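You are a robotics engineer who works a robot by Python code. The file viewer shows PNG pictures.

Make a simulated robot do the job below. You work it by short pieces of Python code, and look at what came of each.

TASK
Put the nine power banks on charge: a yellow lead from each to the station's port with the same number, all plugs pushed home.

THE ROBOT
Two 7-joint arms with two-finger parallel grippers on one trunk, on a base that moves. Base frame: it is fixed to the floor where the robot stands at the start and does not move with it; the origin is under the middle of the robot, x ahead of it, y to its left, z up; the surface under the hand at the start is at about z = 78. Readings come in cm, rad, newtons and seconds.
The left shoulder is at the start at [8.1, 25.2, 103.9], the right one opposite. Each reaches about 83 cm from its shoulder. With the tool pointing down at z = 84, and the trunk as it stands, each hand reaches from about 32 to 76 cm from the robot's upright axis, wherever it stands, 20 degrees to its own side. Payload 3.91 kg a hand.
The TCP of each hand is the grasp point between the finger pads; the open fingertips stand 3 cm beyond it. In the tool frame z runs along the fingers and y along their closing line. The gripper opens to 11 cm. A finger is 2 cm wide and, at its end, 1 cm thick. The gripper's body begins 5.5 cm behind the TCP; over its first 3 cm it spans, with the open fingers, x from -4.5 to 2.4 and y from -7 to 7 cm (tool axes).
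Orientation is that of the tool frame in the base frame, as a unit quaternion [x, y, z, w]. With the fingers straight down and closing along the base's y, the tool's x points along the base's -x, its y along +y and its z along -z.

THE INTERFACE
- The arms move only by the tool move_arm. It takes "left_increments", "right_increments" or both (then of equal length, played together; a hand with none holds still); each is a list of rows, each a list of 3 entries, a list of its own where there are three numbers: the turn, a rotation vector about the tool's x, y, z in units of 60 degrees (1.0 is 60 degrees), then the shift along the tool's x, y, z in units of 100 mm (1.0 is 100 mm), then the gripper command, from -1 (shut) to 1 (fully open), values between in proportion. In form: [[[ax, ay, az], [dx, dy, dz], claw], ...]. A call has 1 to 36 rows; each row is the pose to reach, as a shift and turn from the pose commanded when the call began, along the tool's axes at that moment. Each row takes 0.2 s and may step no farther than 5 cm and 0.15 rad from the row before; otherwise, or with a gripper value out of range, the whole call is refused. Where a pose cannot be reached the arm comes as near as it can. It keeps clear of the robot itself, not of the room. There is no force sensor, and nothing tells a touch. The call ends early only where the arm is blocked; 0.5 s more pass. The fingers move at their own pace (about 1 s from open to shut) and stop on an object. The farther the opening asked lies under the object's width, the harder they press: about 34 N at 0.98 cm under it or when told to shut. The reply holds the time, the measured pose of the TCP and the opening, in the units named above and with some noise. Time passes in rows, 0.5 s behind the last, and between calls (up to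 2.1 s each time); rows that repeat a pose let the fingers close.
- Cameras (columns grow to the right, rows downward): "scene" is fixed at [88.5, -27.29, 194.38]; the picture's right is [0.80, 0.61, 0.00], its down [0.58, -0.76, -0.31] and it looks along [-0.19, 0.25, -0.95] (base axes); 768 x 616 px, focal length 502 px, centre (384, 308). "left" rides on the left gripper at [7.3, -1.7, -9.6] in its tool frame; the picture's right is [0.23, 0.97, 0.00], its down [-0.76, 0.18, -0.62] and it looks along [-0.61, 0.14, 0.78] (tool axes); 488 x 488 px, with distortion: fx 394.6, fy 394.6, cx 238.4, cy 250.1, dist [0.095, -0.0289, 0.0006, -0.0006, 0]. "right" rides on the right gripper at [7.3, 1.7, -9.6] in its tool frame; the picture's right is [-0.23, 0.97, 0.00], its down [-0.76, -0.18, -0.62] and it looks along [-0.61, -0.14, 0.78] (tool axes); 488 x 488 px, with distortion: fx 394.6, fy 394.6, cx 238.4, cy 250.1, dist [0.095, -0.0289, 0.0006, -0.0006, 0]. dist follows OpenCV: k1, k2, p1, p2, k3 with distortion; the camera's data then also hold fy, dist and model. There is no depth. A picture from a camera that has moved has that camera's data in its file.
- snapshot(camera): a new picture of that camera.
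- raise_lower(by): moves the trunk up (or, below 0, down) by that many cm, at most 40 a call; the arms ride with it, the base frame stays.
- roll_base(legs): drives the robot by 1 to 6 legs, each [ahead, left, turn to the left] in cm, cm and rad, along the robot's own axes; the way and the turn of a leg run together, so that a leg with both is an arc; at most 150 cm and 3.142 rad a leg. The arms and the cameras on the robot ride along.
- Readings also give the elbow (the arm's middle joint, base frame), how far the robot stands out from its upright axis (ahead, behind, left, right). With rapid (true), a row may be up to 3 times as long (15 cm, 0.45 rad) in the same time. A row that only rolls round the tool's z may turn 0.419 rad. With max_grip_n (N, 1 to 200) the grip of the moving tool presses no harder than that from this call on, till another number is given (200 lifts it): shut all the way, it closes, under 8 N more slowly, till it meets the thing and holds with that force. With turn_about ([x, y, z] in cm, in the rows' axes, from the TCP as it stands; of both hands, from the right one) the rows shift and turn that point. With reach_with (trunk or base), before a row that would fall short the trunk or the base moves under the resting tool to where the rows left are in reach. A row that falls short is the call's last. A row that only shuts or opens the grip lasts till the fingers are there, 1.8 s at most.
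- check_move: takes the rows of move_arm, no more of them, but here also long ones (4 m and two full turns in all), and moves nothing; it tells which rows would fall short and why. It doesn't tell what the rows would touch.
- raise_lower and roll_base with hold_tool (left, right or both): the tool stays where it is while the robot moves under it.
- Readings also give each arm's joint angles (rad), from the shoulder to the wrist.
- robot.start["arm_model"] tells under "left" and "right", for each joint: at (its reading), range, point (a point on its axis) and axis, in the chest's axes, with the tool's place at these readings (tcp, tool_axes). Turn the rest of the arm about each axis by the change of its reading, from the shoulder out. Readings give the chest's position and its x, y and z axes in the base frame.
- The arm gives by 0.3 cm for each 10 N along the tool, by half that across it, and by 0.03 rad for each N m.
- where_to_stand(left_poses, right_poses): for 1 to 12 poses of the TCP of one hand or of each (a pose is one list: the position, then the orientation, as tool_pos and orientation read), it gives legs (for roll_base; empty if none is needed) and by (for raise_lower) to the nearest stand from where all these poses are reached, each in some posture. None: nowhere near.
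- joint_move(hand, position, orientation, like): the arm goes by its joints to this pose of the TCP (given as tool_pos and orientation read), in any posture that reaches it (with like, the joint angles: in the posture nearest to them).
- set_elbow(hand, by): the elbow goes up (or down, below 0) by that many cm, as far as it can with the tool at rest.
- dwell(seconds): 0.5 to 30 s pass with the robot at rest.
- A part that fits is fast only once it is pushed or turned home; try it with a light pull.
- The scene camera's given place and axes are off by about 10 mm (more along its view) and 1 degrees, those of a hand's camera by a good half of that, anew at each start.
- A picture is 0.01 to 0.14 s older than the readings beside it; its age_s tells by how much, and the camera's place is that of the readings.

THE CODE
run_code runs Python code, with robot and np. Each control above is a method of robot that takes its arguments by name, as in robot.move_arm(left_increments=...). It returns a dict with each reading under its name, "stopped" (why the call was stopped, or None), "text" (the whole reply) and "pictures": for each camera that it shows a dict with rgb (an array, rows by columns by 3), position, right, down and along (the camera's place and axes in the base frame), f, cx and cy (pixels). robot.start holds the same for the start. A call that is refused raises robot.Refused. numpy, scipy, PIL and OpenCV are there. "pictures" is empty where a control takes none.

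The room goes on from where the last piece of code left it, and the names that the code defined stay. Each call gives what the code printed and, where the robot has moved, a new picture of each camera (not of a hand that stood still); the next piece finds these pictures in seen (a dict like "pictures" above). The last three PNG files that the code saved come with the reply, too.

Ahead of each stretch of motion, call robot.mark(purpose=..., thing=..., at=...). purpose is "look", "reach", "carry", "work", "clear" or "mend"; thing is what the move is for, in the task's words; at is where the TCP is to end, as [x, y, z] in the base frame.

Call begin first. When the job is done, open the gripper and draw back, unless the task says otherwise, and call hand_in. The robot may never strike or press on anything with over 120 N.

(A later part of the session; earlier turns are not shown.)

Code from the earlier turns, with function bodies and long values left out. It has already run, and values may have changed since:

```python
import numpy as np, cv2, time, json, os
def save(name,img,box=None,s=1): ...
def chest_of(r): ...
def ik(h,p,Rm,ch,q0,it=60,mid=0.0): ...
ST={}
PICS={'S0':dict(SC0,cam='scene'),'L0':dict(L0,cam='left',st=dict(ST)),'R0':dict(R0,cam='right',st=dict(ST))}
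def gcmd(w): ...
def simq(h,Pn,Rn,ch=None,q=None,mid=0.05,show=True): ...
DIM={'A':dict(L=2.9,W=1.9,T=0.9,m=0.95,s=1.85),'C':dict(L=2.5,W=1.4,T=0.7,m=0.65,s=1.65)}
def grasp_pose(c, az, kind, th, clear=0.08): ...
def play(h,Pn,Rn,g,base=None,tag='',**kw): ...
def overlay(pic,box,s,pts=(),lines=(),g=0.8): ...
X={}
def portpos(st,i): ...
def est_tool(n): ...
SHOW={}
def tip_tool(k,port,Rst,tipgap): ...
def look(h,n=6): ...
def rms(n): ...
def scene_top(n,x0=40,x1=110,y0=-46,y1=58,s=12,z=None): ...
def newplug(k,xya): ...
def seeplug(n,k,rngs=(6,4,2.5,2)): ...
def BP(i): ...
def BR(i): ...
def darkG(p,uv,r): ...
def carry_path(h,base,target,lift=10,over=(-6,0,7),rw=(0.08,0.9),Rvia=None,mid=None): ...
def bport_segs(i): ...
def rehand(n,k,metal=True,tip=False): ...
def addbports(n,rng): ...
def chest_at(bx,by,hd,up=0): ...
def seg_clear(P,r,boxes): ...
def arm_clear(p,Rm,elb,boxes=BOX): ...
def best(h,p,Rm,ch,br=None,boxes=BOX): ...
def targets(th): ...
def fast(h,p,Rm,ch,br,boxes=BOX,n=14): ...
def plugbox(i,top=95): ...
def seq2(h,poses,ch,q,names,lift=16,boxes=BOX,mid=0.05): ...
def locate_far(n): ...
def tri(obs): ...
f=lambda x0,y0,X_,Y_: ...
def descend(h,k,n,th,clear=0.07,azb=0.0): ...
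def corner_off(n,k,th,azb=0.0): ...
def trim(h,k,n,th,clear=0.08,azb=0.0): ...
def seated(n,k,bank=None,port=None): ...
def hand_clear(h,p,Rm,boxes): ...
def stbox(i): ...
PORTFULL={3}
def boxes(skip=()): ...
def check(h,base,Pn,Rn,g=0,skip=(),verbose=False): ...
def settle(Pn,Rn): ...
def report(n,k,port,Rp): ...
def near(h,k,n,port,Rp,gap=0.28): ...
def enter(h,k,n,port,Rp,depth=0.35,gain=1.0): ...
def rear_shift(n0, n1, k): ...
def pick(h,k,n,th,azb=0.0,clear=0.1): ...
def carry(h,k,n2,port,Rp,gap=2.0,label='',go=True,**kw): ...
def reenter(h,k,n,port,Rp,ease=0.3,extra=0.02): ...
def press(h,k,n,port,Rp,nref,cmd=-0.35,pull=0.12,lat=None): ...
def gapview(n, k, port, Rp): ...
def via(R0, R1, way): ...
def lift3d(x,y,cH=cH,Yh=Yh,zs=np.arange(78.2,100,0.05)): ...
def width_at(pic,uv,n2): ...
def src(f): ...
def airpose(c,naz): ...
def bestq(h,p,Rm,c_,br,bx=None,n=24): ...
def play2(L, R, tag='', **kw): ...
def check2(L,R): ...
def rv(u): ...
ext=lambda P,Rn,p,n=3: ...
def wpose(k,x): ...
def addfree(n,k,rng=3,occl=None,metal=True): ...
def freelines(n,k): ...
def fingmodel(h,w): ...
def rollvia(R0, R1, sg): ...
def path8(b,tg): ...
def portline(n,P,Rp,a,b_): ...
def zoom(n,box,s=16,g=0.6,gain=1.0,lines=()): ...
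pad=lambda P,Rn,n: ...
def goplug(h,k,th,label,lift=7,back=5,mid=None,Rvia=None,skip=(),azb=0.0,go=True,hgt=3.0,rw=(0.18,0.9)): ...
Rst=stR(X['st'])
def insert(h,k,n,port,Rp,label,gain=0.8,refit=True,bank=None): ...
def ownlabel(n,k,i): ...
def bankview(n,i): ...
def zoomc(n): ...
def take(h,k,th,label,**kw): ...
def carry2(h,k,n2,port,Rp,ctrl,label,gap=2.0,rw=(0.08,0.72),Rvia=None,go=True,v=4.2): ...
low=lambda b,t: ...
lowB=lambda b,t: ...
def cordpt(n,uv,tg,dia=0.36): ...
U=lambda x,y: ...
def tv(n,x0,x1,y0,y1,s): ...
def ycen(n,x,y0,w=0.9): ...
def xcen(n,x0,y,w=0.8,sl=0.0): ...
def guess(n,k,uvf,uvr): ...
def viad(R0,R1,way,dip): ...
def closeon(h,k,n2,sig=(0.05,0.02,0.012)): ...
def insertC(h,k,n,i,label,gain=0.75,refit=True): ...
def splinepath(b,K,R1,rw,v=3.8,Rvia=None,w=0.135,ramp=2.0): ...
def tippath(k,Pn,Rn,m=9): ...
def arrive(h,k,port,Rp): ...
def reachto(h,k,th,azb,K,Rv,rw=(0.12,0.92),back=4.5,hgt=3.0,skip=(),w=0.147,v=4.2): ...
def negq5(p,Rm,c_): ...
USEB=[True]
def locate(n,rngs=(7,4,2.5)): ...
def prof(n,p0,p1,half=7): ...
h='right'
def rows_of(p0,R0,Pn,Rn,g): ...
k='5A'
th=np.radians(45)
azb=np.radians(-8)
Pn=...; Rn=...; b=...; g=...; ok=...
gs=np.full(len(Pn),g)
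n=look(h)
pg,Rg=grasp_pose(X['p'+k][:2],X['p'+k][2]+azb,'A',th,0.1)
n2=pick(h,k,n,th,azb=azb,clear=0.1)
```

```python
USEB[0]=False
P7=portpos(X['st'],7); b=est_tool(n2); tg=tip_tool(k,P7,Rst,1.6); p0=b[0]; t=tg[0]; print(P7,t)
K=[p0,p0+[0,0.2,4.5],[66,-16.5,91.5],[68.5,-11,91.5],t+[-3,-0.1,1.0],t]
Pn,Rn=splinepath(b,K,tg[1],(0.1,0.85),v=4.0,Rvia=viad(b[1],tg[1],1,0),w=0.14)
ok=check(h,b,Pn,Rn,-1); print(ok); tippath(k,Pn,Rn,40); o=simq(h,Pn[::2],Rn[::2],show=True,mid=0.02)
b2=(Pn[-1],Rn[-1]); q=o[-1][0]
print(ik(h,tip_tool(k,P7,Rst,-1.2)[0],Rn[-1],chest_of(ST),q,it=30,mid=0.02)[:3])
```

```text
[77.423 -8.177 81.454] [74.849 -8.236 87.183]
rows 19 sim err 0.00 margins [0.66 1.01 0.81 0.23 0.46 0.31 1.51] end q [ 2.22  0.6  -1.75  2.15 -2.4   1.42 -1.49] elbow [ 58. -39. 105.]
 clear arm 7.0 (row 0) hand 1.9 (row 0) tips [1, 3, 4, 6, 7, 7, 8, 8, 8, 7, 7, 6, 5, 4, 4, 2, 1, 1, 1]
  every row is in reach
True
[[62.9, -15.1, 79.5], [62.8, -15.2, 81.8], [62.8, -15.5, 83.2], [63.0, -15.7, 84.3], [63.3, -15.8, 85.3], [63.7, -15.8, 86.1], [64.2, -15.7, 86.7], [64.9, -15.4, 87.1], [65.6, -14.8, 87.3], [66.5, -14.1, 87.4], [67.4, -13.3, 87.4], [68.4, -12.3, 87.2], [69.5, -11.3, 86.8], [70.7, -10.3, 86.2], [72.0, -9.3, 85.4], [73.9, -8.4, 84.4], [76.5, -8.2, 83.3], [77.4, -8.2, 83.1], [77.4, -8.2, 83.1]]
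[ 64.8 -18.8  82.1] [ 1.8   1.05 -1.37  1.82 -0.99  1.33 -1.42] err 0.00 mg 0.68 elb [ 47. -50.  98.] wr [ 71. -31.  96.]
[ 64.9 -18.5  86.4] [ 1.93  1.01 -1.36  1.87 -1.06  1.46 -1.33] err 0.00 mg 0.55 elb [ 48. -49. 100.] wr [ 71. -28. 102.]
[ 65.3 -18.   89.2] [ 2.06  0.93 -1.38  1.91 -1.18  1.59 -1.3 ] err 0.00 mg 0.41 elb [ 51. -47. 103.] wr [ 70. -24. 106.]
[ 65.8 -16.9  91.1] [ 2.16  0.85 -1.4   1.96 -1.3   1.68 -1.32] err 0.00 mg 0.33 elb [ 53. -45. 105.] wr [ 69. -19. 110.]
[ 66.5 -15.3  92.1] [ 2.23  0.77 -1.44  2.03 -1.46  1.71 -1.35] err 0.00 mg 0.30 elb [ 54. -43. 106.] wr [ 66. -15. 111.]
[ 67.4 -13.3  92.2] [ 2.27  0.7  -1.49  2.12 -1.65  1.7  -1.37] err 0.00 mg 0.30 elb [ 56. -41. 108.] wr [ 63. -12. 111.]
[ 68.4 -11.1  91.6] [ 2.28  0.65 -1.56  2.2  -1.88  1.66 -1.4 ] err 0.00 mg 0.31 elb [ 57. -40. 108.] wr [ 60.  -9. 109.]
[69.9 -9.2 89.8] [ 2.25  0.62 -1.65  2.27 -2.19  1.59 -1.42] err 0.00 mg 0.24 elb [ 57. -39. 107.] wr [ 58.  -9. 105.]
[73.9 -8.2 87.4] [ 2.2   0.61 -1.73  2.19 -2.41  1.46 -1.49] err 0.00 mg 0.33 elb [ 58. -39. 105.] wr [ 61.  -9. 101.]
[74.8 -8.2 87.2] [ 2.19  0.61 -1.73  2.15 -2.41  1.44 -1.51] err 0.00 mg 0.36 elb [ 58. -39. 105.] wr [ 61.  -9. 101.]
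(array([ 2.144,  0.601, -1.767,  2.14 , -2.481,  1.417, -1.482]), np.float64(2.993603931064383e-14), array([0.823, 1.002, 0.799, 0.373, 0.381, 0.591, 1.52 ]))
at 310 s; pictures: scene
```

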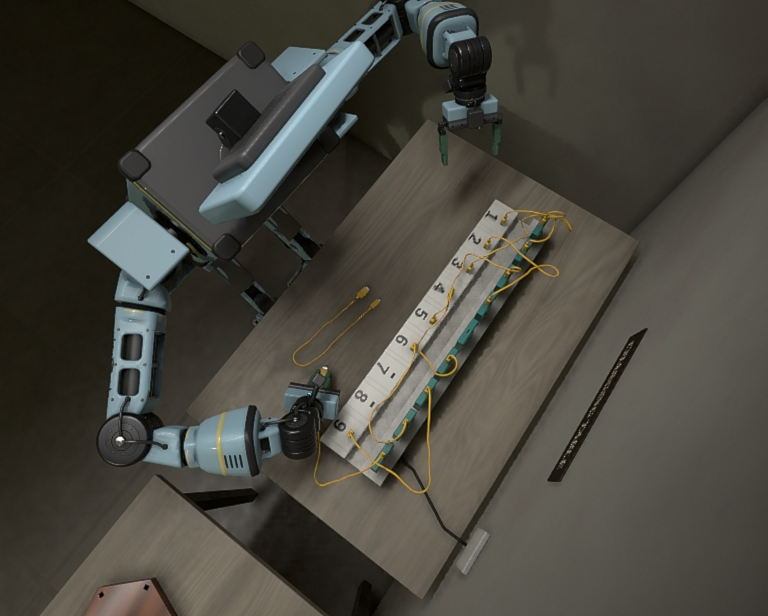

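```python
robot.mark(purpose='carry',thing='yellow lead of power bank 7, large plug to port 7',at=[float(v) for v in t-[0,0,2.4]])
play(h,Pn,Rn,-1,base=b,tag='carry'+k); n=arrive(h,k,P7,Rst)
ns=look('scene',6); save('b.png',scene_top(ns,52,102,-44,10,16))
```

```text
carry5A rows 19 t 313.8 pos [74.93 -8.26 87.18] err [ 0.08 -0.02 -0.  ] rot [-0.003 -0.004  0.003] w 1.58 q [2.168, 0.611, -1.696, 2.155, -2.421, 1.459, -1.529] chest [27.11, 3.03, 105.03]
([55, 83, 44, 5, 27, 27], None)
slip [-0.018 -0.026  0.007  0.     0.     0.002]
R63 offset [-0.034  0.021  1.629] tilt [-0.003 -0.007  0.004] {'rd': 1.01, 'pedge': 0.41, 'cell': 0.22, 'lab6': 0.18, 'lab7': 0.17, 'lab8': 0.29, 'lab9': 0.22}
at 314 s; pictures: scene, right, a.png, b.png
```

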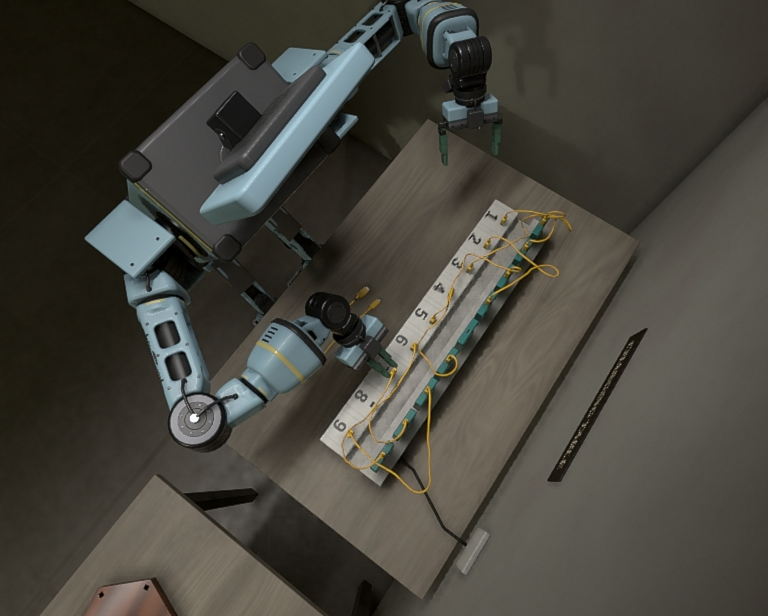

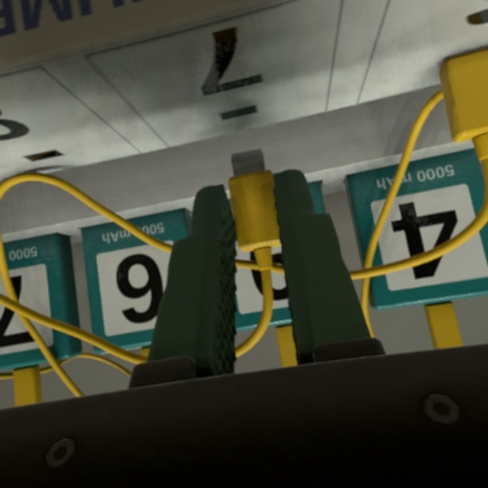

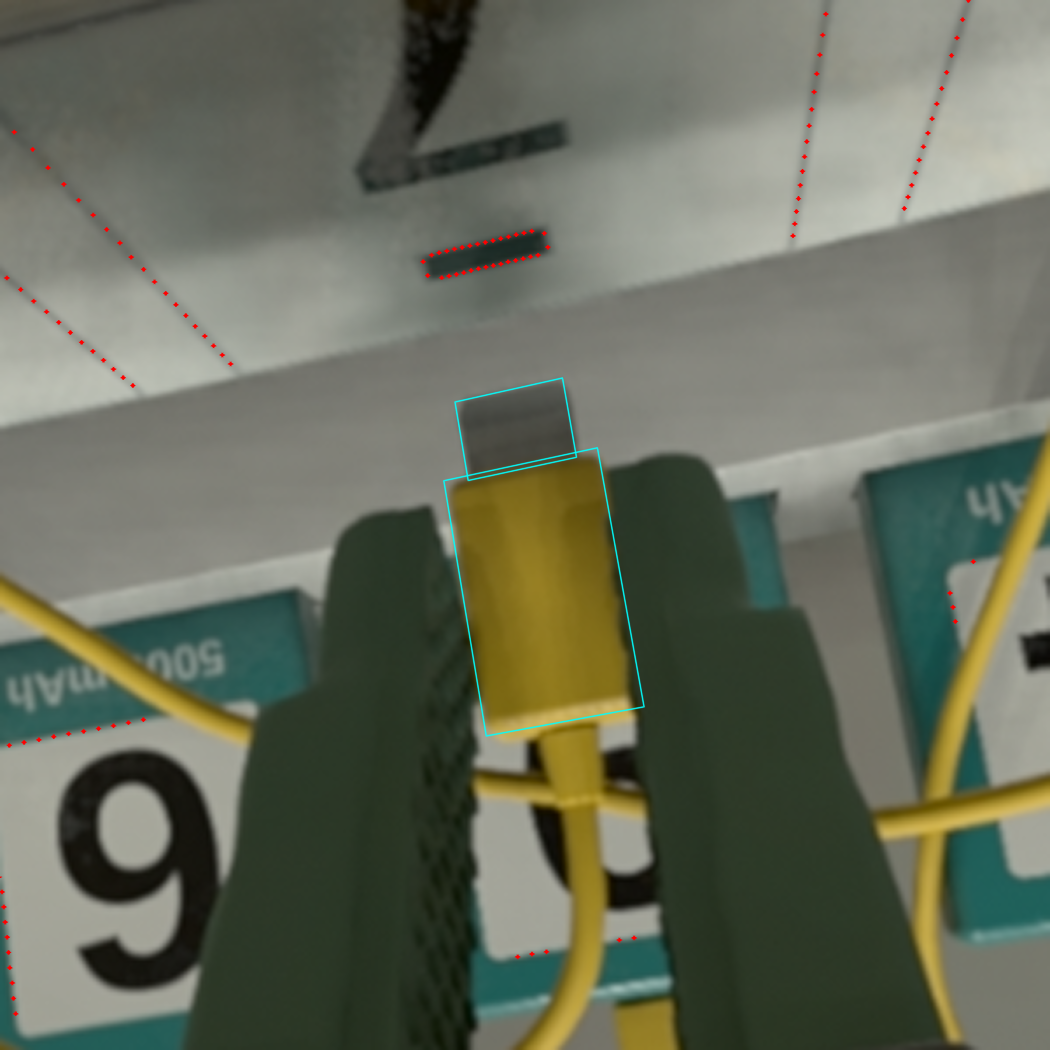

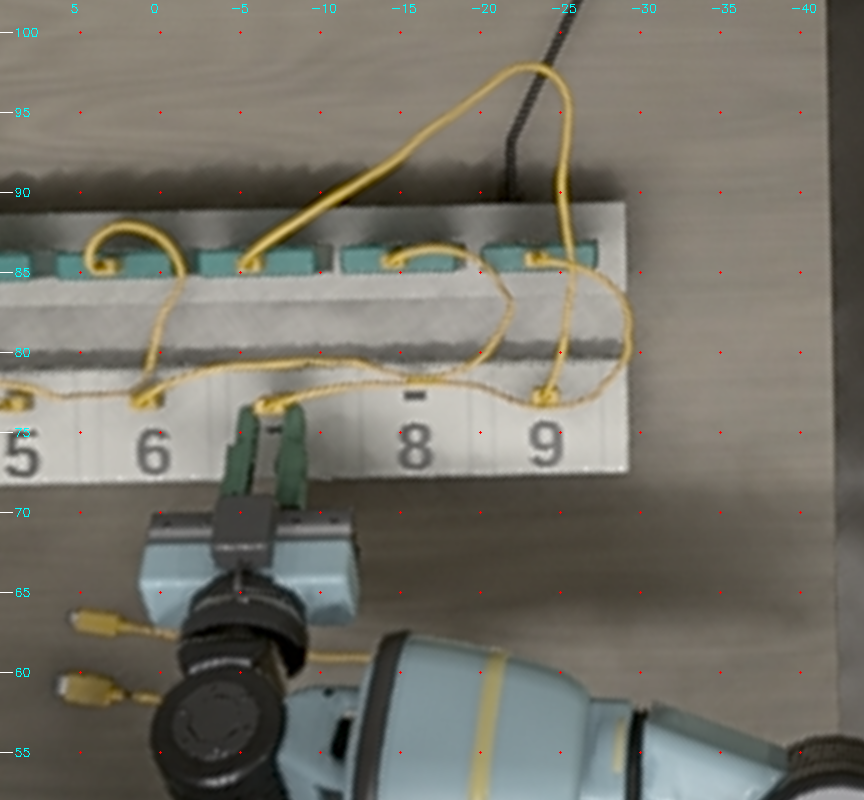

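```python
n=insert(h,k,n,P7,Rst,'yellow lead of power bank 7, large plug into port 7')
```

```text
hand [ 0.101 -0.007  0.032 -0.001 -0.001  0.004] 0.27
near5A rows 5 t 314.9 pos [74.84 -8.2  85.91] err [-0.    0.04  0.07] rot [-0.002  0.003  0.003] w 1.58 q [2.149, 0.606, -1.71, 2.149, -2.443, 1.454, -1.522] chest [27.12, 3.03, 105.03]
R64 offset [-0.001 -0.008  0.389] tilt [-0.004  0.003  0.004] {'rd': 0.62, 'pedge': 0.45, 'cell': 0.23, 'lab6': 0.26, 'lab7': 1.58, 'lab8': 0.37, 'lab9': 0.21}
enter5A rows 5 t 316.0 pos [74.88 -8.21 85.36] err [0.04 0.03 0.26] rot [-0.002 -0.001  0.003] w 1.58 q [2.138, 0.606, -1.717, 2.147, -2.463, 1.449, -1.517] chest [27.08, 3.04, 105.04]
R65 offset [ 0.016 -0.026 -0.117] tilt [-0.003 -0.001  0.004] {'rd': 0.66, 'pedge': 0.82, 'cell': 0.25, 'lab6': 0.22, 'lab7': 1.4, 'lab8': 0.31, 'lab9': 0.19}
slip [ 0.025  0.004  0.014 -0.    -0.     0.005]
press5A rows 7 t 317.5 pos [74.85 -8.2  84.64] err [ 0.02  0.02 -0.14] rot [-0.003  0.003  0.   ] w 1.58 q [2.124, 0.602, -1.723, 2.143, -2.473, 1.449, -1.51] chest [27.16, 3.03, 105.02]
R66 offset [-0.024  0.013 -0.776] tilt [-0.004  0.     0.002] {'rd': 1.09, 'pedge': 0.82, 'cell': 0.34, 'lab6': 0.21, 'lab7': 1.15, 'lab8': 0.47, 'lab9': 0.32}
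slip (np.float64(0.01), np.float64(0.96)) DEPTH 0.79 of 0.79
at 318 s; pictures: scene, right, b.png, a.png
```

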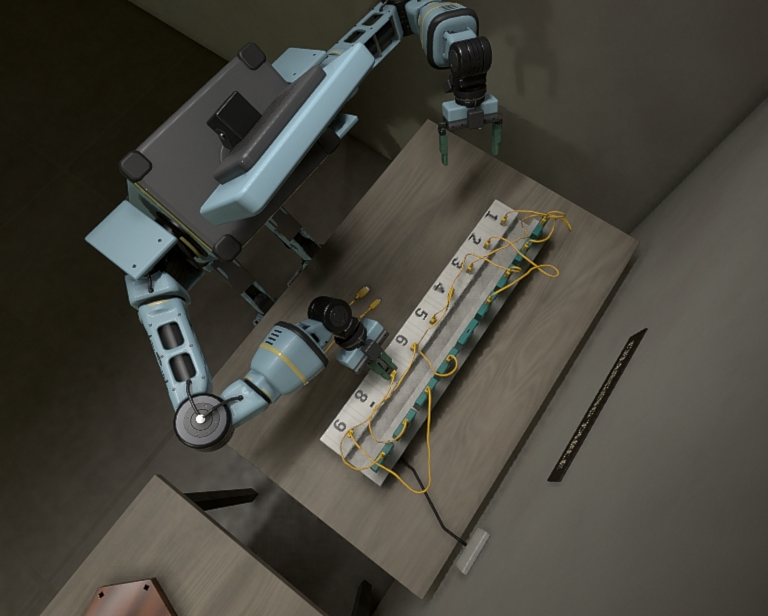

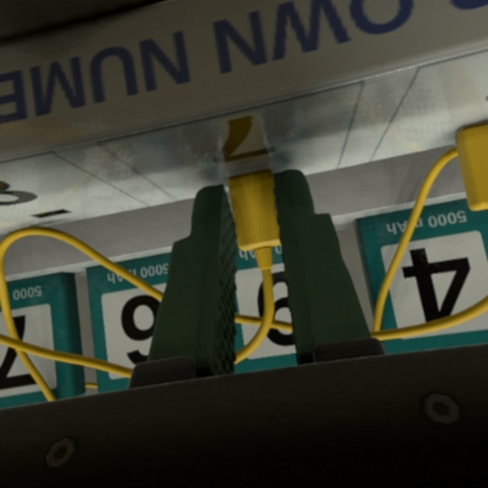

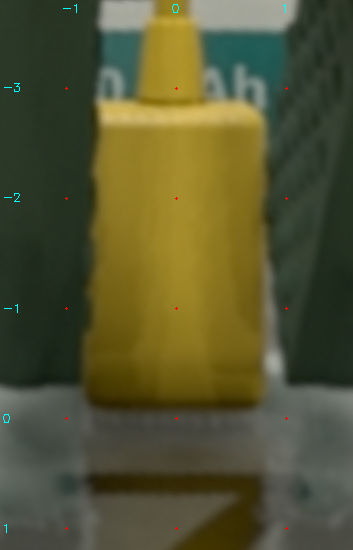

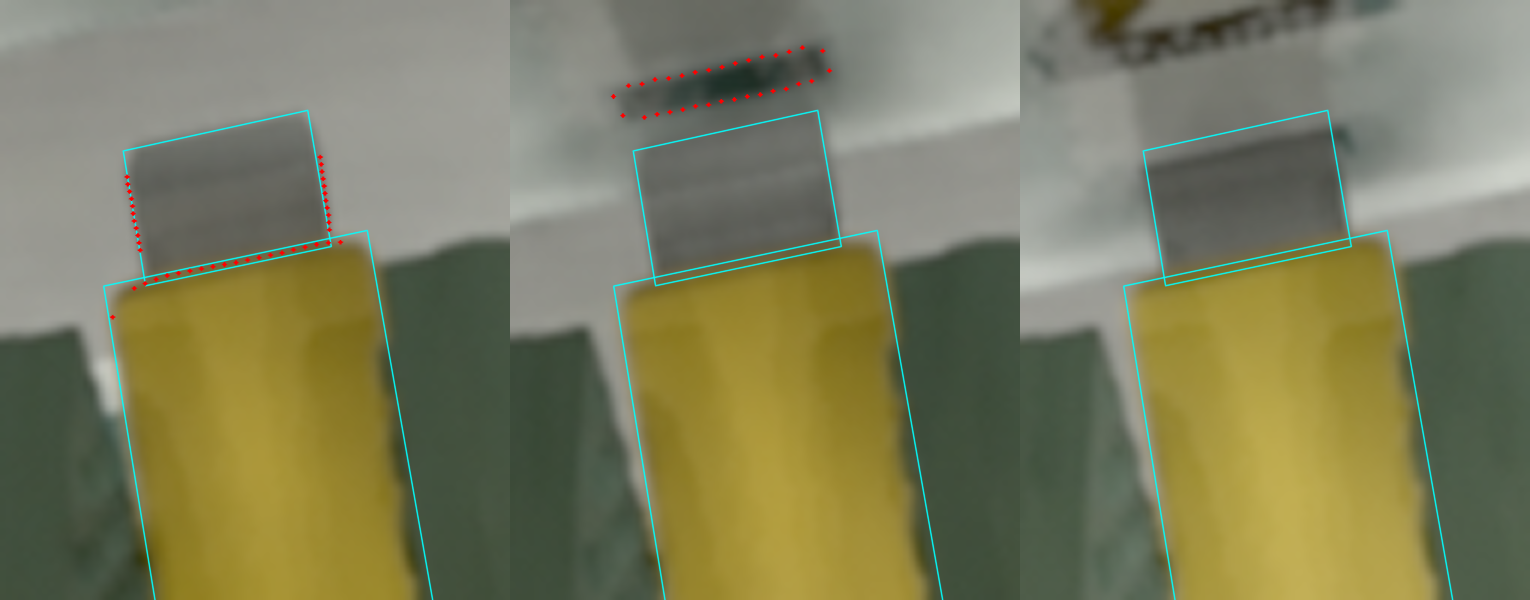

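```python
PORTFULL.add(7)
ns=look('scene',10); save('a.png',scene_top(ns,52,70,-6,10,45))
ch=chest_of(ST); bx=boxes()
for thd in(40,45,50):
    DIM['A']['s']=1.95-0.015*(thd-40)
    pg,Rg=grasp_pose([58.9,4.5],np.radians(81),'A',np.radians(thd),0.1)
    print('4A',thd,'hand %.1f'%hand_clear(h,pg,Rg,bx),bestq(h,pg,Rg,ch,1))
    pg,Rg=grasp_pose([63.1,4.0],np.radians(81),'C',np.radians(thd),0.1)
    print('4C',thd,'hand %.1f'%hand_clear(h,pg,Rg,bx),bestq(h,pg,Rg,ch,1))
```

```text
4A 40 hand 4.4 (np.float64(3.3), [2.61, 0.38, -2.34, 2.29, -2.47, 0.29, 1.11], [58.0, -33.0, 116.0], 10)
4C 40 hand 3.4 (np.float64(5.3), [2.43, 0.52, -2.14, 2.16, -1.88, 0.4, 0.38], [58.0, -37.0, 110.0], 11)
4A 45 hand 3.6 (np.float64(3.1), [2.51, 0.48, -2.29, 2.31, -2.59, 0.31, 1.11], [58.0, -36.0, 113.0], 9)
4C 45 hand 3.0 (np.float64(5.1), [2.43, 0.54, -2.19, 2.17, -2.05, 0.29, 0.5], [58.0, -38.0, 110.0], 9)
4A 50 hand 2.9 (np.float64(3.0), [2.28, 0.63, -2.11, 2.31, -2.43, 0.38, 0.77], [57.0, -40.0, 106.0], 7)
4C 50 hand 2.8 (np.float64(5.0), [2.31, 0.63, -2.11, 2.18, -2.11, 0.28, 0.44], [57.0, -40.0, 107.0], 9)
at 318 s; pictures: a.png
```

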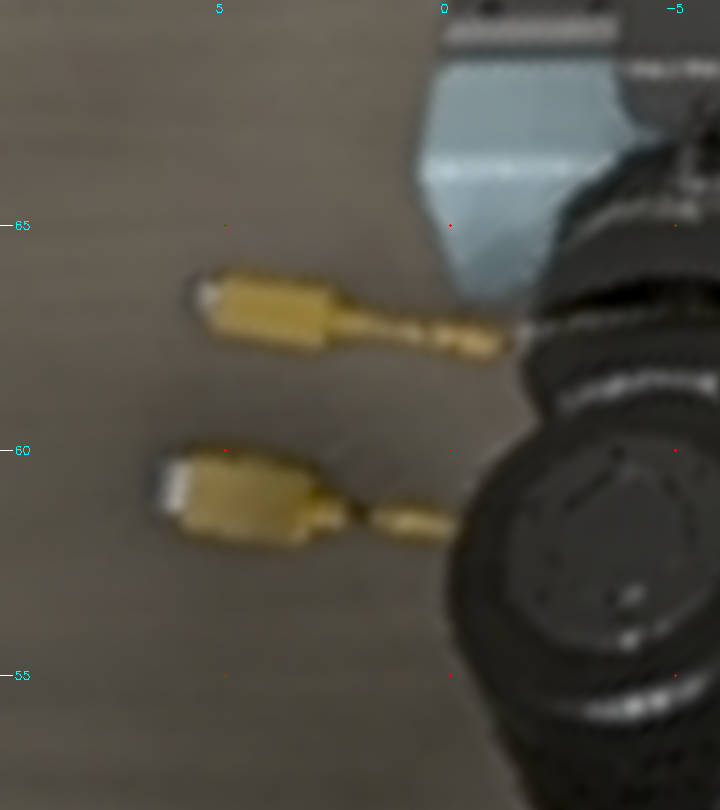

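```python
k='4A'; newplug(k,[58.95,4.55,np.radians(81)])
for thd,azd in((40,0),(45,0),(45,8),(50,8)):
    th=np.radians(thd); DIM['A']['s']=1.95-0.015*(thd-40); print('==',thd,azd)
    ok,b,Pn,Rn,g,pg=reachto(h,k,th,np.radians(azd),[[66.5,-5.5,91],[61,0,91]],lambda a,b:viad(a,b,-1,0),skip=[('P',7)],rw=(0.16,0.9))
    o=simq(h,np.vstack([Pn,pg]),np.concatenate([Rn,Rn[-1:]]),show=False,mid=0.02); print(np.round([x[0] for x in o][::3]+[o[-1][0]],2))
```

```text
== 40 0
rows 20 sim err 0.00 margins [0.72 0.81 0.84 0.19 0.39 0.21 1.49] end q [ 1.84  0.64 -1.44  2.31 -1.96  1.02  0.26] elbow [ 56. -40.  95.]
 clear arm 10.9 (row 19) hand 5.8 (row 0) tips [0, 0, 2, 3, 4, 5, 6, 7, 8, 8, 8, 8, 8, 8, 8, 8, 7, 6, 4, 2]
  every row is in reach
[[ 2.13  0.61 -1.72  2.14 -2.48  1.44 -1.51]
 [ 2.22  0.55 -1.62  2.23 -2.19  1.67 -1.36]
 [ 2.25  0.43 -1.51  2.09 -1.8   1.8  -1.08]
 [ 2.23  0.41 -1.45  1.98 -1.52  1.76 -0.79]
 [ 2.17  0.46 -1.39  2.   -1.4   1.58 -0.49]
 [ 2.06  0.55 -1.36  2.14 -1.49  1.3  -0.13]
 [ 1.87  0.64 -1.42  2.32 -1.93  1.03  0.27]
 [ 1.78  0.65 -1.48  2.29 -2.04  0.98  0.23]]
== 45 0
rows 21 sim err 0.00 margins [0.72 0.82 0.84 0.17 0.39 0.22 1.49] end q [ 1.79  0.69 -1.42  2.33 -2.    0.93  0.23] elbow [ 54. -41.  94.]
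 clear arm 9.7 (row 20) hand 5.8 (row 0) tips [0, 0, 2, 3, 3, 4, 5, 6, 7, 8, 8, 8, 9, 9, 9, 8, 8, 7, 6, 4, 2]
  every row is in reach
[[ 2.13  0.61 -1.72  2.14 -2.48  1.44 -1.51]
 [ 2.22  0.56 -1.62  2.24 -2.2   1.66 -1.37]
 [ 2.25  0.44 -1.52  2.09 -1.81  1.79 -1.12]
 [ 2.24  0.42 -1.45  1.98 -1.53  1.75 -0.85]
 [ 2.18  0.47 -1.39  1.98 -1.39  1.59 -0.58]
 [ 2.07  0.56 -1.35  2.11 -1.43  1.33 -0.26]
 [ 1.9   0.66 -1.37  2.31 -1.8   1.02  0.16]
 [ 1.72  0.69 -1.46  2.3  -2.07  0.89  0.2 ]
 [ 1.72  0.69 -1.46  2.3  -2.07  0.89  0.2 ]]
== 45 8
rows 20 sim err 0.00 margins [0.72 0.82 0.84 0.24 0.39 0.23 1.49] end q [ 1.79  0.69 -1.4   2.26 -1.81  0.91 -0.03] elbow [ 54. -41.  94.]
 clear arm 9.8 (row 19) hand 5.8 (row 0) tips [0, 0, 2, 3, 4, 5, 6, 7, 8, 8, 8, 9, 9, 9, 9, 8, 7, 6, 4, 2]
  every row is in reach
[[ 2.13  0.61 -1.72  2.14 -2.48  1.44 -1.51]
 [ 2.22  0.56 -1.62  2.23 -2.19  1.66 -1.38]
 [ 2.25  0.44 -1.51  2.08 -1.78  1.78 -1.13]
 [ 2.23  0.42 -1.44  1.97 -1.5   1.73 -0.88]
 [ 2.16  0.48 -1.38  1.98 -1.36  1.56 -0.61]
 [ 2.03  0.58 -1.34  2.12 -1.42  1.26 -0.31]
 [ 1.81  0.68 -1.38  2.27 -1.79  0.93 -0.01]
 [ 1.73  0.69 -1.44  2.24 -1.87  0.87 -0.06]]
== 50 8
rows 20 sim err 0.00 margins [0.72 0.83 0.84 0.23 0.39 0.24 1.49] end q [ 1.73  0.73 -1.38  2.27 -1.81  0.82 -0.09] elbow [ 53. -42.  93.]
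 clear arm 8.7 (row 19) hand 5.8 (row 19) tips [0, 0, 2, 3, 4, 5, 6, 7, 8, 8, 9, 9, 9, 9, 9, 8, 8, 6, 4, 2]
  every row is in reach
[[ 2.13  0.61 -1.72  2.14 -2.48  1.44 -1.51]
 [ 2.22  0.55 -1.62  2.23 -2.18  1.66 -1.38]
 [ 2.24  0.45 -1.51  2.07 -1.76  1.77 -1.14]
 [ 2.22  0.43 -1.43  1.96 -1.48  1.72 -0.89]
 [ 2.14  0.5  -1.37  1.98 -1.34  1.53 -0.64]
 [ 1.99  0.61 -1.32  2.12 -1.41  1.21 -0.35]
 [ 1.75  0.72 -1.37  2.28 -1.79  0.84 -0.07]
 [ 1.67  0.73 -1.42  2.24 -1.86  0.78 -0.13]]
at 318 s; pictures: scene
```

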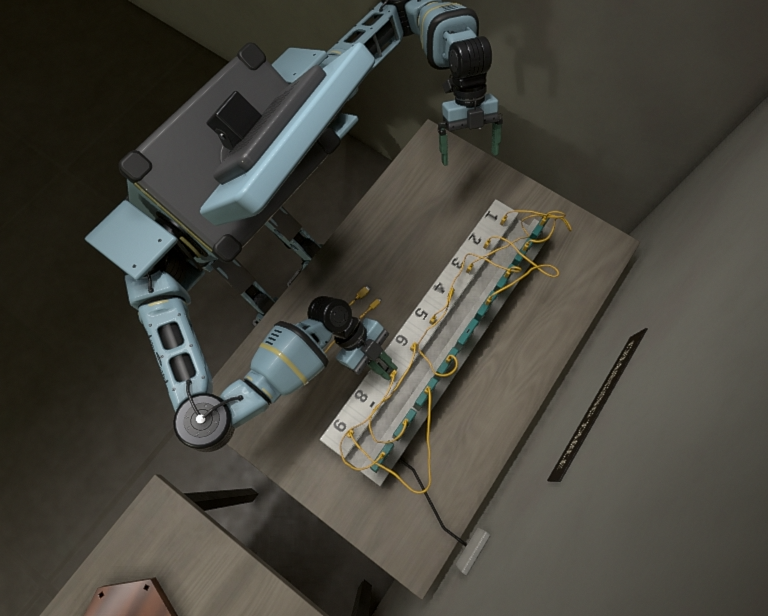

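```python
th=np.radians(45); DIM['A']['s']=1.87; azb=0.0
ok,b,Pn,Rn,g,pg=reachto(h,k,th,azb,[[66.5,-5.5,91],[61,0,91]],lambda a,b:viad(a,b,-1,0),skip=[('P',7)],rw=(0.16,0.9))
if ok:
    robot.mark(purpose='reach',thing='yellow lead for port 8, its large plug',at=[float(v) for v in pg])
    play(h,Pn,Rn,g,base=b,tag='pre'+k)
    n=look(h); o=seeplug(n,k,rngs=(9,6,4,2.5,2))
    save('a.png',overlay(PICS[n],(130,60,370,340),3.5,[(SHOW['plug',n],(255,0,0))])); print(ST['right_elbow'])
```

```text
rows 21 sim err 0.00 margins [0.72 0.82 0.84 0.17 0.39 0.22 1.49] end q [ 1.79  0.69 -1.42  2.33 -2.    0.93  0.23] elbow [ 54. -41.  94.]
 clear arm 9.7 (row 20) hand 5.8 (row 0) tips [0, 0, 2, 3, 3, 4, 5, 6, 7, 8, 8, 8, 9, 9, 9, 8, 8, 7, 6, 4, 2]
  every row is in reach
pre4A rows 21 t 322.4 pos [58.75  2.71 84.05] err [0.1  0.05 0.02] rot [-0.001  0.002  0.   ] w 2.98 q [1.749, 0.682, -1.382, 2.327, -1.998, 0.958, 0.206] chest [27.11, 3.03, 105.04]
R67 4A [58.891  4.65 ] az 81.1 73 {'rd': 0.65, 'plug': 0.57}
[54.18, -40.99, 93.5]
at 322 s; pictures: scene, right, a.png
```

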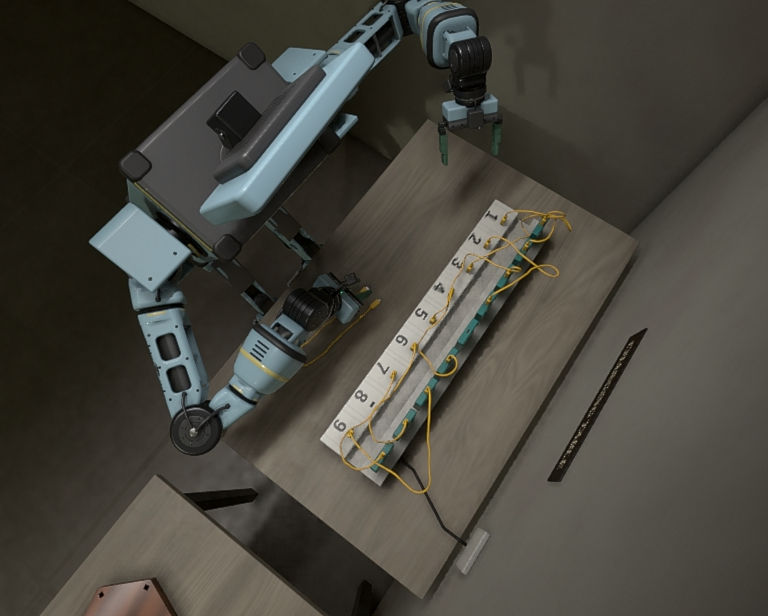

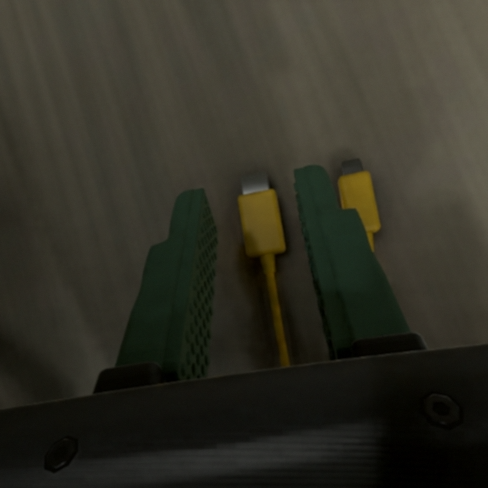

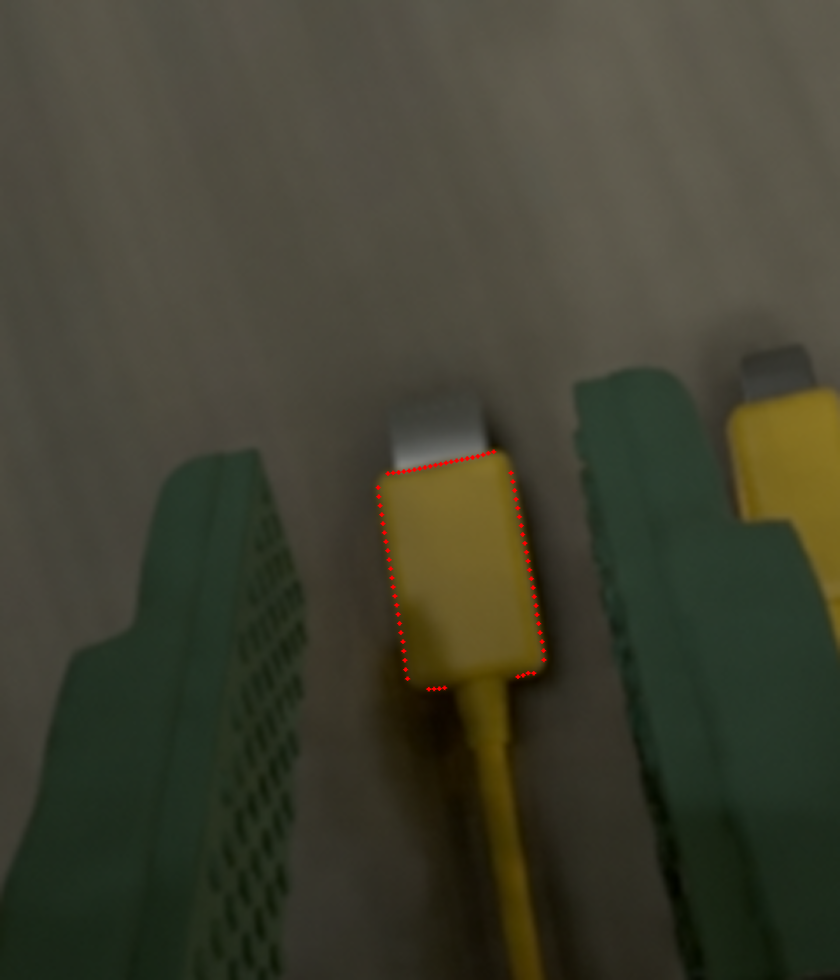

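```python
n2=pick(h,k,n,th,azb=azb,clear=0.1); print(ST['right_width'])
```

```text
down4A rows 6 t 323.9 pos [58.71  2.75 81.33] err [ 0.12 -0.01  0.2 ] rot [-0.003  0.001 -0.001] w 2.98 q [1.689, 0.684, -1.412, 2.306, -2.063, 0.929, 0.182] chest [27.11, 3.03, 105.03]
R68 4A [58.891  4.651] az 80.8 88 {'rd': 1.16, 'plug': 0.66}
corner off (along, across, up) [0.03  0.03  0.271] rot [-0.004 -0.     0.006] elbow [53.5, -41.07, 91.61]
trim4A rows 3 t 324.6 pos [58.75  2.61 81.19] err [ 0.13 -0.11  0.21] rot [-0.003  0.001 -0.001] w 2.98 q [1.686, 0.684, -1.414, 2.304, -2.066, 0.925, 0.18] chest [27.11, 3.03, 105.03]
R69 4A [58.924  4.675] az 80.7 89 {'rd': 1.11, 'plug': 0.68}
corner off [0.014 0.009 0.105]
shut4A t 325.2 w 1.56 [58.75, 2.6, 81.17]
raw in-hand [-0.457  0.012  3.146] [ 0.    -0.    -0.006]
in hand [ 0.005 -0.01   0.037 -0.002 -0.    -0.003] [-0.427  0.01   3.124] {'hand': 0.37}
1.56
at 325 s; pictures: scene, right, c.png
```

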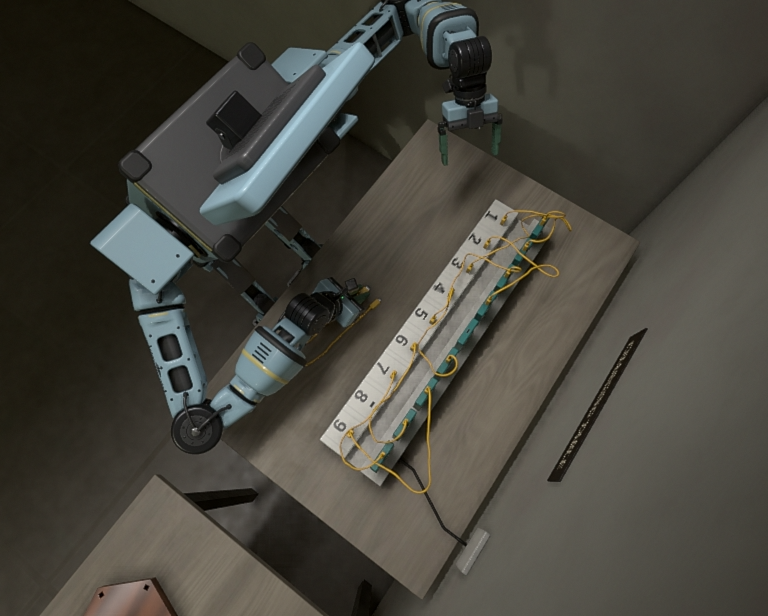

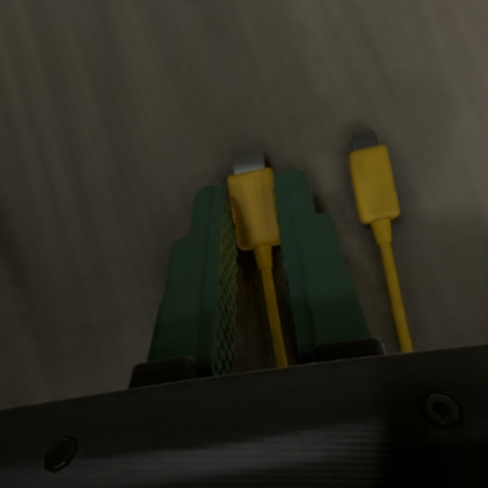

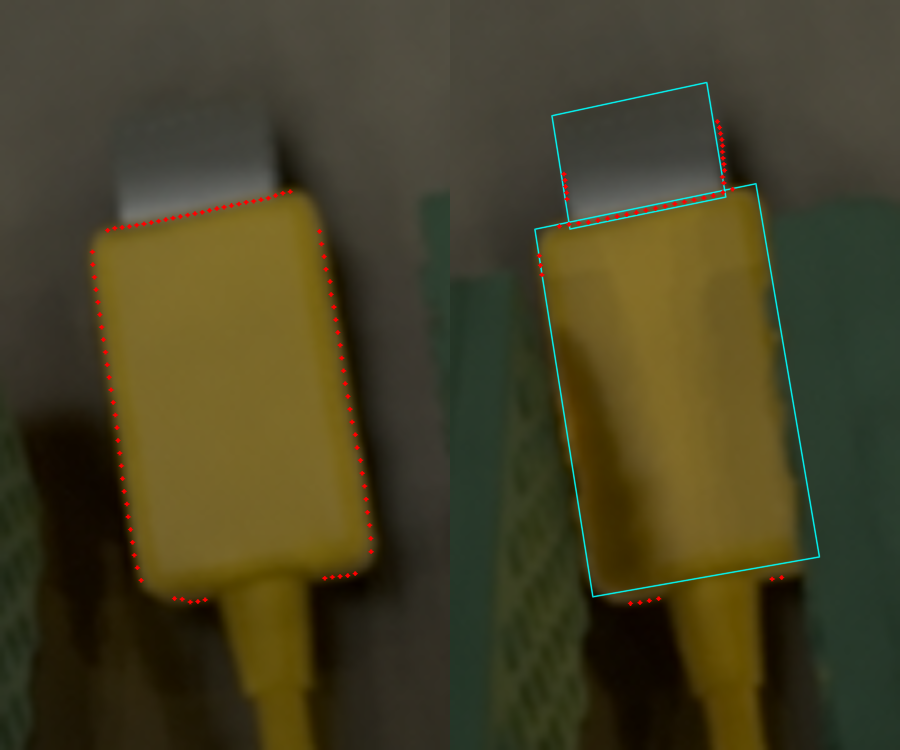

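```python
P8=portpos(X['st'],8); b=est_tool(n2); tg=tip_tool(k,P8,Rst,1.4); p0=b[0]; t=tg[0]; print(P8,t)
K=[p0,p0+[0.2,-0.3,4.5],[62,-3,92],[67.5,-12.5,92],t+[-3.5,0.1,0.9],t]
Pn,Rn=splinepath(b,K,tg[1],(0.08,0.85),v=4.0,Rvia=viad(b[1],tg[1],1,0),w=0.145)
ok=check(h,b,Pn,Rn,-1); print(ok); tippath(k,Pn,Rn,40); o=simq(h,Pn[::2],Rn[::2],show=True,mid=0.02)
q=o[-1][0]; print(ik(h,tip_tool(k,P8,Rst,-1.2)[0],Rn[-1],chest_of(ST),q,it=30,mid=0.02)[:3])
```

```text
[ 77.584 -16.174  81.454] [ 75.066 -16.224  86.986]
rows 22 sim err 0.00 margins [0.57 0.9  0.76 0.12 0.44 0.27 1.38] end q [ 2.24  0.86 -1.79  2.23 -2.42  1.31 -1.62] elbow [ 53. -46. 105.]
 clear arm 7.6 (row 0) hand 4.6 (row 0) tips [0, 3, 5, 6, 7, 8, 9, 9, 9, 10, 10, 10, 9, 8, 7, 6, 5, 4, 2, 1, 1, 1]
  every row is in reach
True
[[59.3, 6.9, 79.5], [59.3, 6.7, 82.1], [59.2, 5.9, 83.8], [59.3, 4.8, 85.0], [59.6, 3.4, 85.9], [59.9, 2.0, 86.6], [60.4, 0.5, 87.1], [61.0, -1.1, 87.6], [61.7, -2.6, 87.9], [62.4, -4.2, 88.2], [63.3, -5.7, 88.4], [64.2, -7.2, 88.5], [65.3, -8.7, 88.5], [66.4, -10.1, 88.3], [67.5, -11.4, 88.0], [68.7, -12.6, 87.5], [70.0, -13.8, 86.7], [71.5, -14.9, 85.5], [73.9, -16.0, 83.8], [76.6, -16.2, 83.0], [77.6, -16.2, 82.9], [77.6, -16.2, 82.9]]
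[58.6  2.8 82.1] [ 1.7   0.68 -1.4   2.31 -2.05  0.94  0.19] err 0.00 mg 0.20 elb [ 54. -41.  92.] wr [ 57. -10.  96.]
[59.1  2.1 86.8] [ 1.89  0.65 -1.37  2.26 -1.73  1.07  0.04] err 0.00 mg 0.25 elb [ 56. -40.  97.] wr [ 59. -10. 102.]
[60.1  0.3 89.5] [ 2.05  0.59 -1.37  2.15 -1.47  1.27 -0.22] err 0.00 mg 0.37 elb [ 58. -39. 101.] wr [ 62.  -8. 106.]
[61.3 -1.8 91.3] [ 2.16  0.54 -1.39  2.05 -1.36  1.46 -0.44] err 0.00 mg 0.46 elb [ 59. -37. 104.] wr [ 63.  -7. 109.]
[62.6 -4.  92.5] [ 2.24  0.51 -1.43  2.01 -1.36  1.62 -0.65] err 0.00 mg 0.39 elb [ 59. -36. 107.] wr [ 64.  -6. 111.]
[63.9 -6.3 93.2] [ 2.31  0.5  -1.48  2.03 -1.44  1.71 -0.84] err 0.00 mg 0.29 elb [ 59. -36. 109.] wr [ 63.  -5. 112.]
[65.2 -8.6 93.3] [ 2.35  0.53 -1.53  2.1  -1.58  1.74 -1.03] err 0.00 mg 0.26 elb [ 58. -37. 110.] wr [ 61.  -6. 112.]
[ 66.6 -11.   92.8] [ 2.37  0.61 -1.59  2.22 -1.79  1.71 -1.21] err 0.00 mg 0.29 elb [ 57. -39. 110.] wr [ 59.  -8. 110.]
[ 68.2 -13.5  91.2] [ 2.35  0.74 -1.68  2.35 -2.08  1.61 -1.38] err 0.00 mg 0.16 elb [ 55. -42. 109.] wr [ 57. -12. 106.]
[ 71.4 -16.1  88. ] [ 2.26  0.89 -1.78  2.36 -2.42  1.39 -1.56] err 0.00 mg 0.15 elb [ 52. -46. 106.] wr [ 58. -16. 101.]
[ 75.1 -16.2  87. ] [ 2.23  0.86 -1.78  2.23 -2.42  1.31 -1.62] err 0.00 mg 0.28 elb [ 53. -46. 105.] wr [ 62. -16. 100.]
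(array([ 2.173,  0.85 , -1.801,  2.217, -2.501,  1.292, -1.596]), np.float64(3.2025995869984456e-14), array([0.794, 1.251, 0.764, 0.296, 0.362, 0.715, 1.406]))
at 325 s; pictures: scene
```

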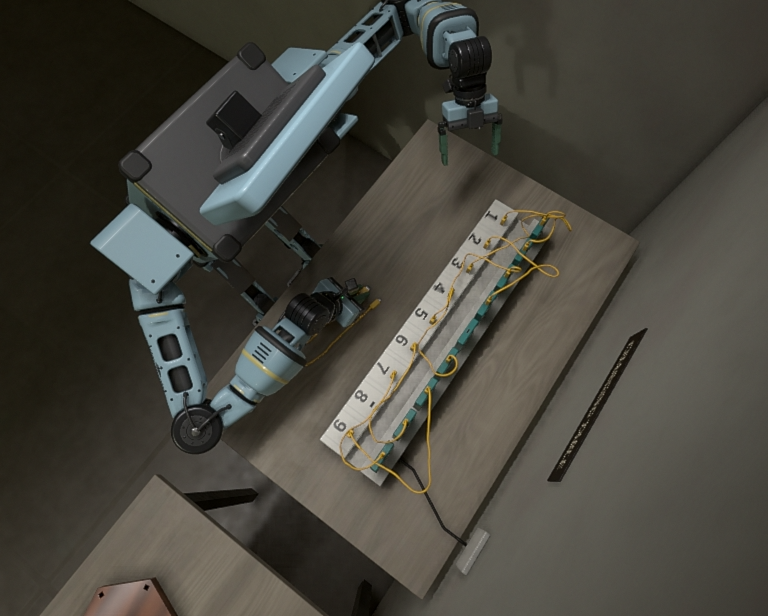

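```python
robot.mark(purpose='carry',thing='yellow lead, large plug to port 8',at=[float(v) for v in t-[0,0,2.2]])
play(h,Pn,Rn,-1,base=b,tag='carry'+k); n=arrive(h,k,P8,Rst)
ns=look('scene',6); save('b.png',scene_top(ns,46,96,-40,14,16))
```

```text
carry4A rows 22 t 329.8 pos [ 75.11 -16.23  87.  ] err [ 0.04 -0.01  0.01] rot [ 0.     0.001 -0.002] w 1.56 q [2.224, 0.852, -1.791, 2.222, -2.435, 1.302, -1.613] chest [27.03, 2.94, 105.48]
([32, 76, 49, 0, 27], None)
slip [ 0.    -0.016  0.002 -0.     0.     0.003]
R71 offset [ 0.072 -0.042  1.401] tilt [-0.     0.002  0.   ] {'rd': 0.88, 'pedge': 0.28, 'cell': 0.53, 'lab7': 0.38, 'lab9': 0.12}
at 330 s; pictures: scene, right, a.png, b.png
```

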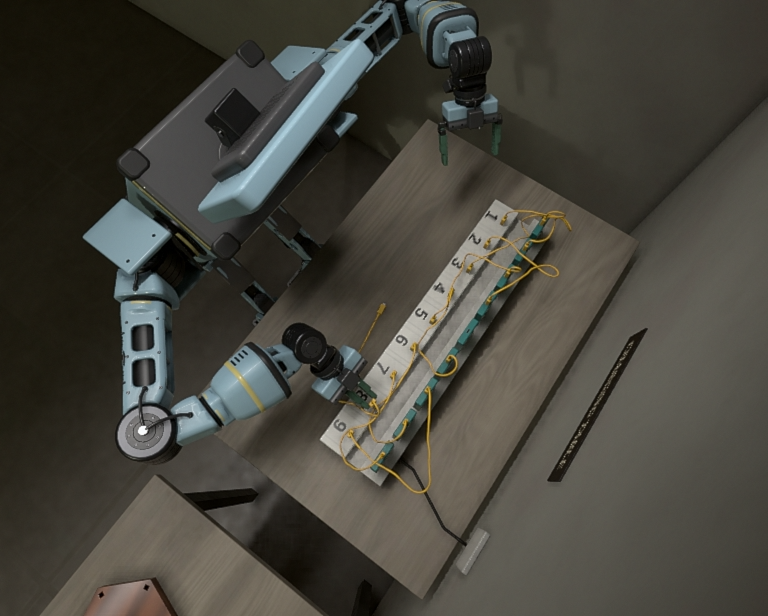

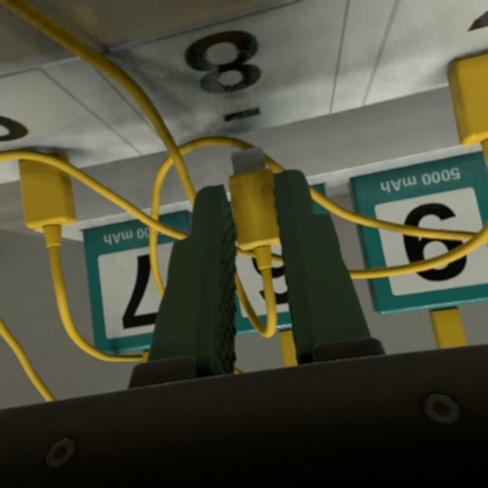

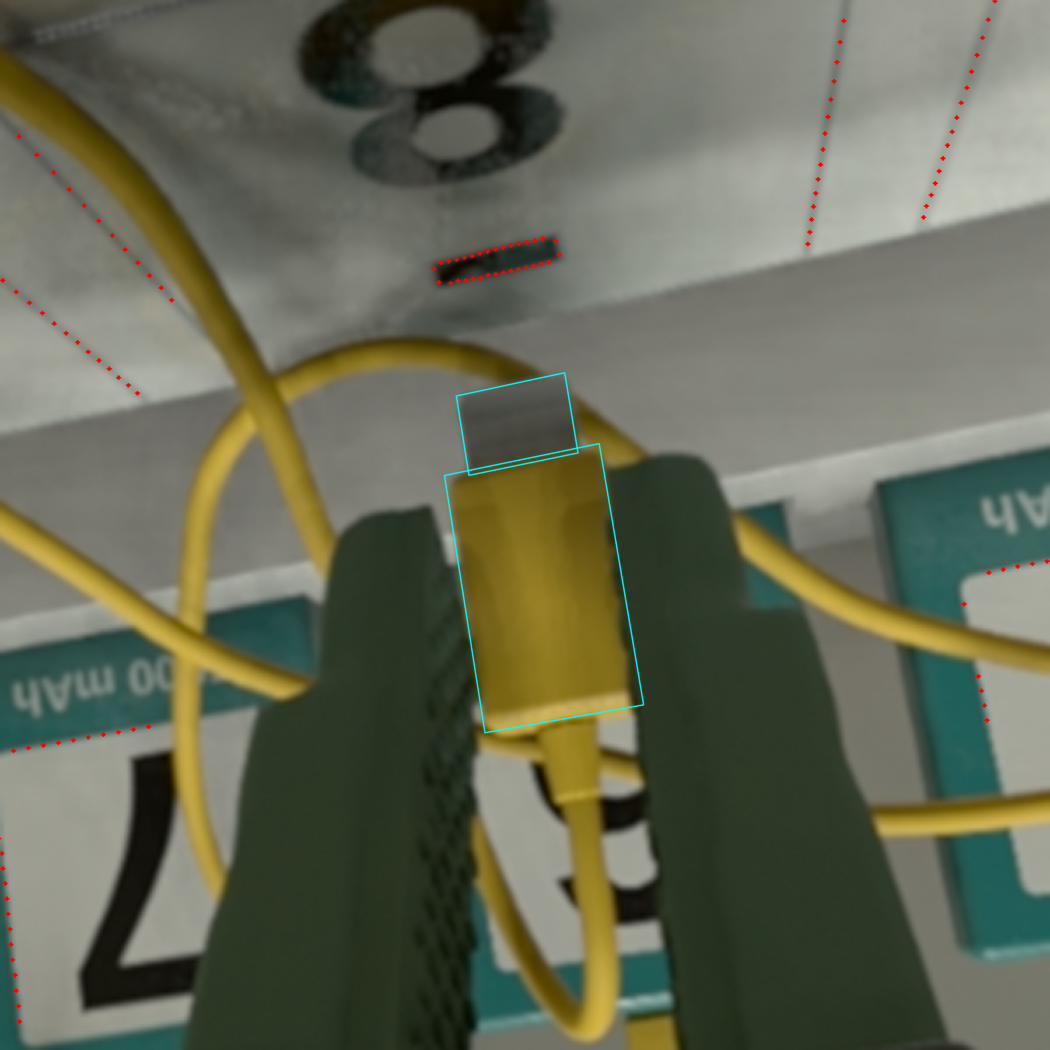

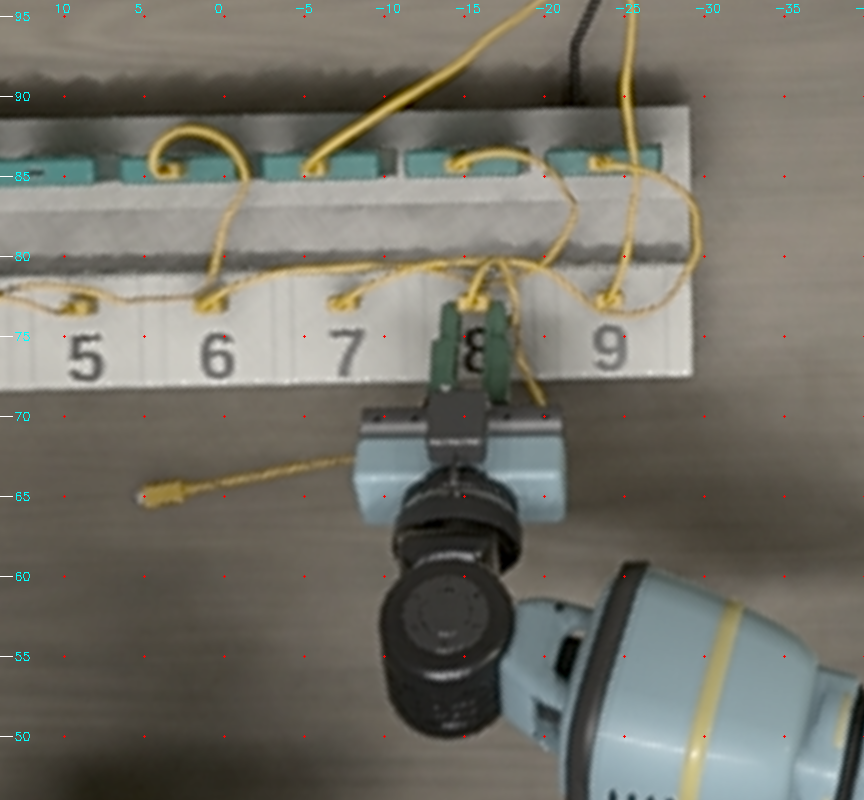

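```python
X['h'+k][1]-=0.01
n=insert(h,k,n,P8,Rst,'yellow lead, large plug into port 8',refit=False)
```

```text
near4A rows 5 t 330.9 pos [ 75.05 -16.27  85.82] err [-0.02 -0.04 -0.05] rot [ 0.003  0.001 -0.003] w 1.56 q [2.199, 0.852, -1.803, 2.222, -2.47, 1.295, -1.599] chest [27.04, 2.95, 105.48]
R72 offset [-0.052 -0.046  0.267] tilt [ 0.001  0.001 -0.002] {'rd': 0.73, 'pedge': 1.6, 'cell': 0.6, 'lab7': 0.37, 'lab8': 0.68, 'lab9': 0.1}
enter4A rows 5 t 332.0 pos [ 75.08 -16.22  85.48] err [-0.03 -0.02  0.23] rot [ 0.001 -0.003 -0.003] w 1.56 q [2.187, 0.85, -1.806, 2.22, -2.487, 1.293, -1.592] chest [27.0, 2.96, 105.48]
R73 offset [-0.037 -0.01  -0.117] tilt [ 0.    -0.003 -0.001] {'rd': 0.83, 'pedge': 0.38, 'cell': 0.54, 'lab7': 0.43, 'lab8': 0.52, 'lab9': 0.22}
slip [ 0.029  0.015  0.013 -0.    -0.     0.003]
press4A rows 7 t 333.5 pos [ 74.9  -16.18  84.86] err [-0.23  0.01 -0.07] rot [ 0.002 -0.004 -0.001] w 1.56 q [2.171, 0.852, -1.808, 2.22, -2.508, 1.288, -1.588] chest [27.07, 2.98, 105.46]
R74 offset [-0.05   0.023 -0.77 ] tilt [ 0.002 -0.004  0.003] {'rd': 0.98, 'cell': 0.56, 'lab7': 0.12, 'lab8': 0.5, 'lab9': 0.2}
slip (np.float64(0.03), np.float64(0.66)) DEPTH 0.80 of 0.79
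at 334 s; pictures: scene, right, b.png, a.png
```

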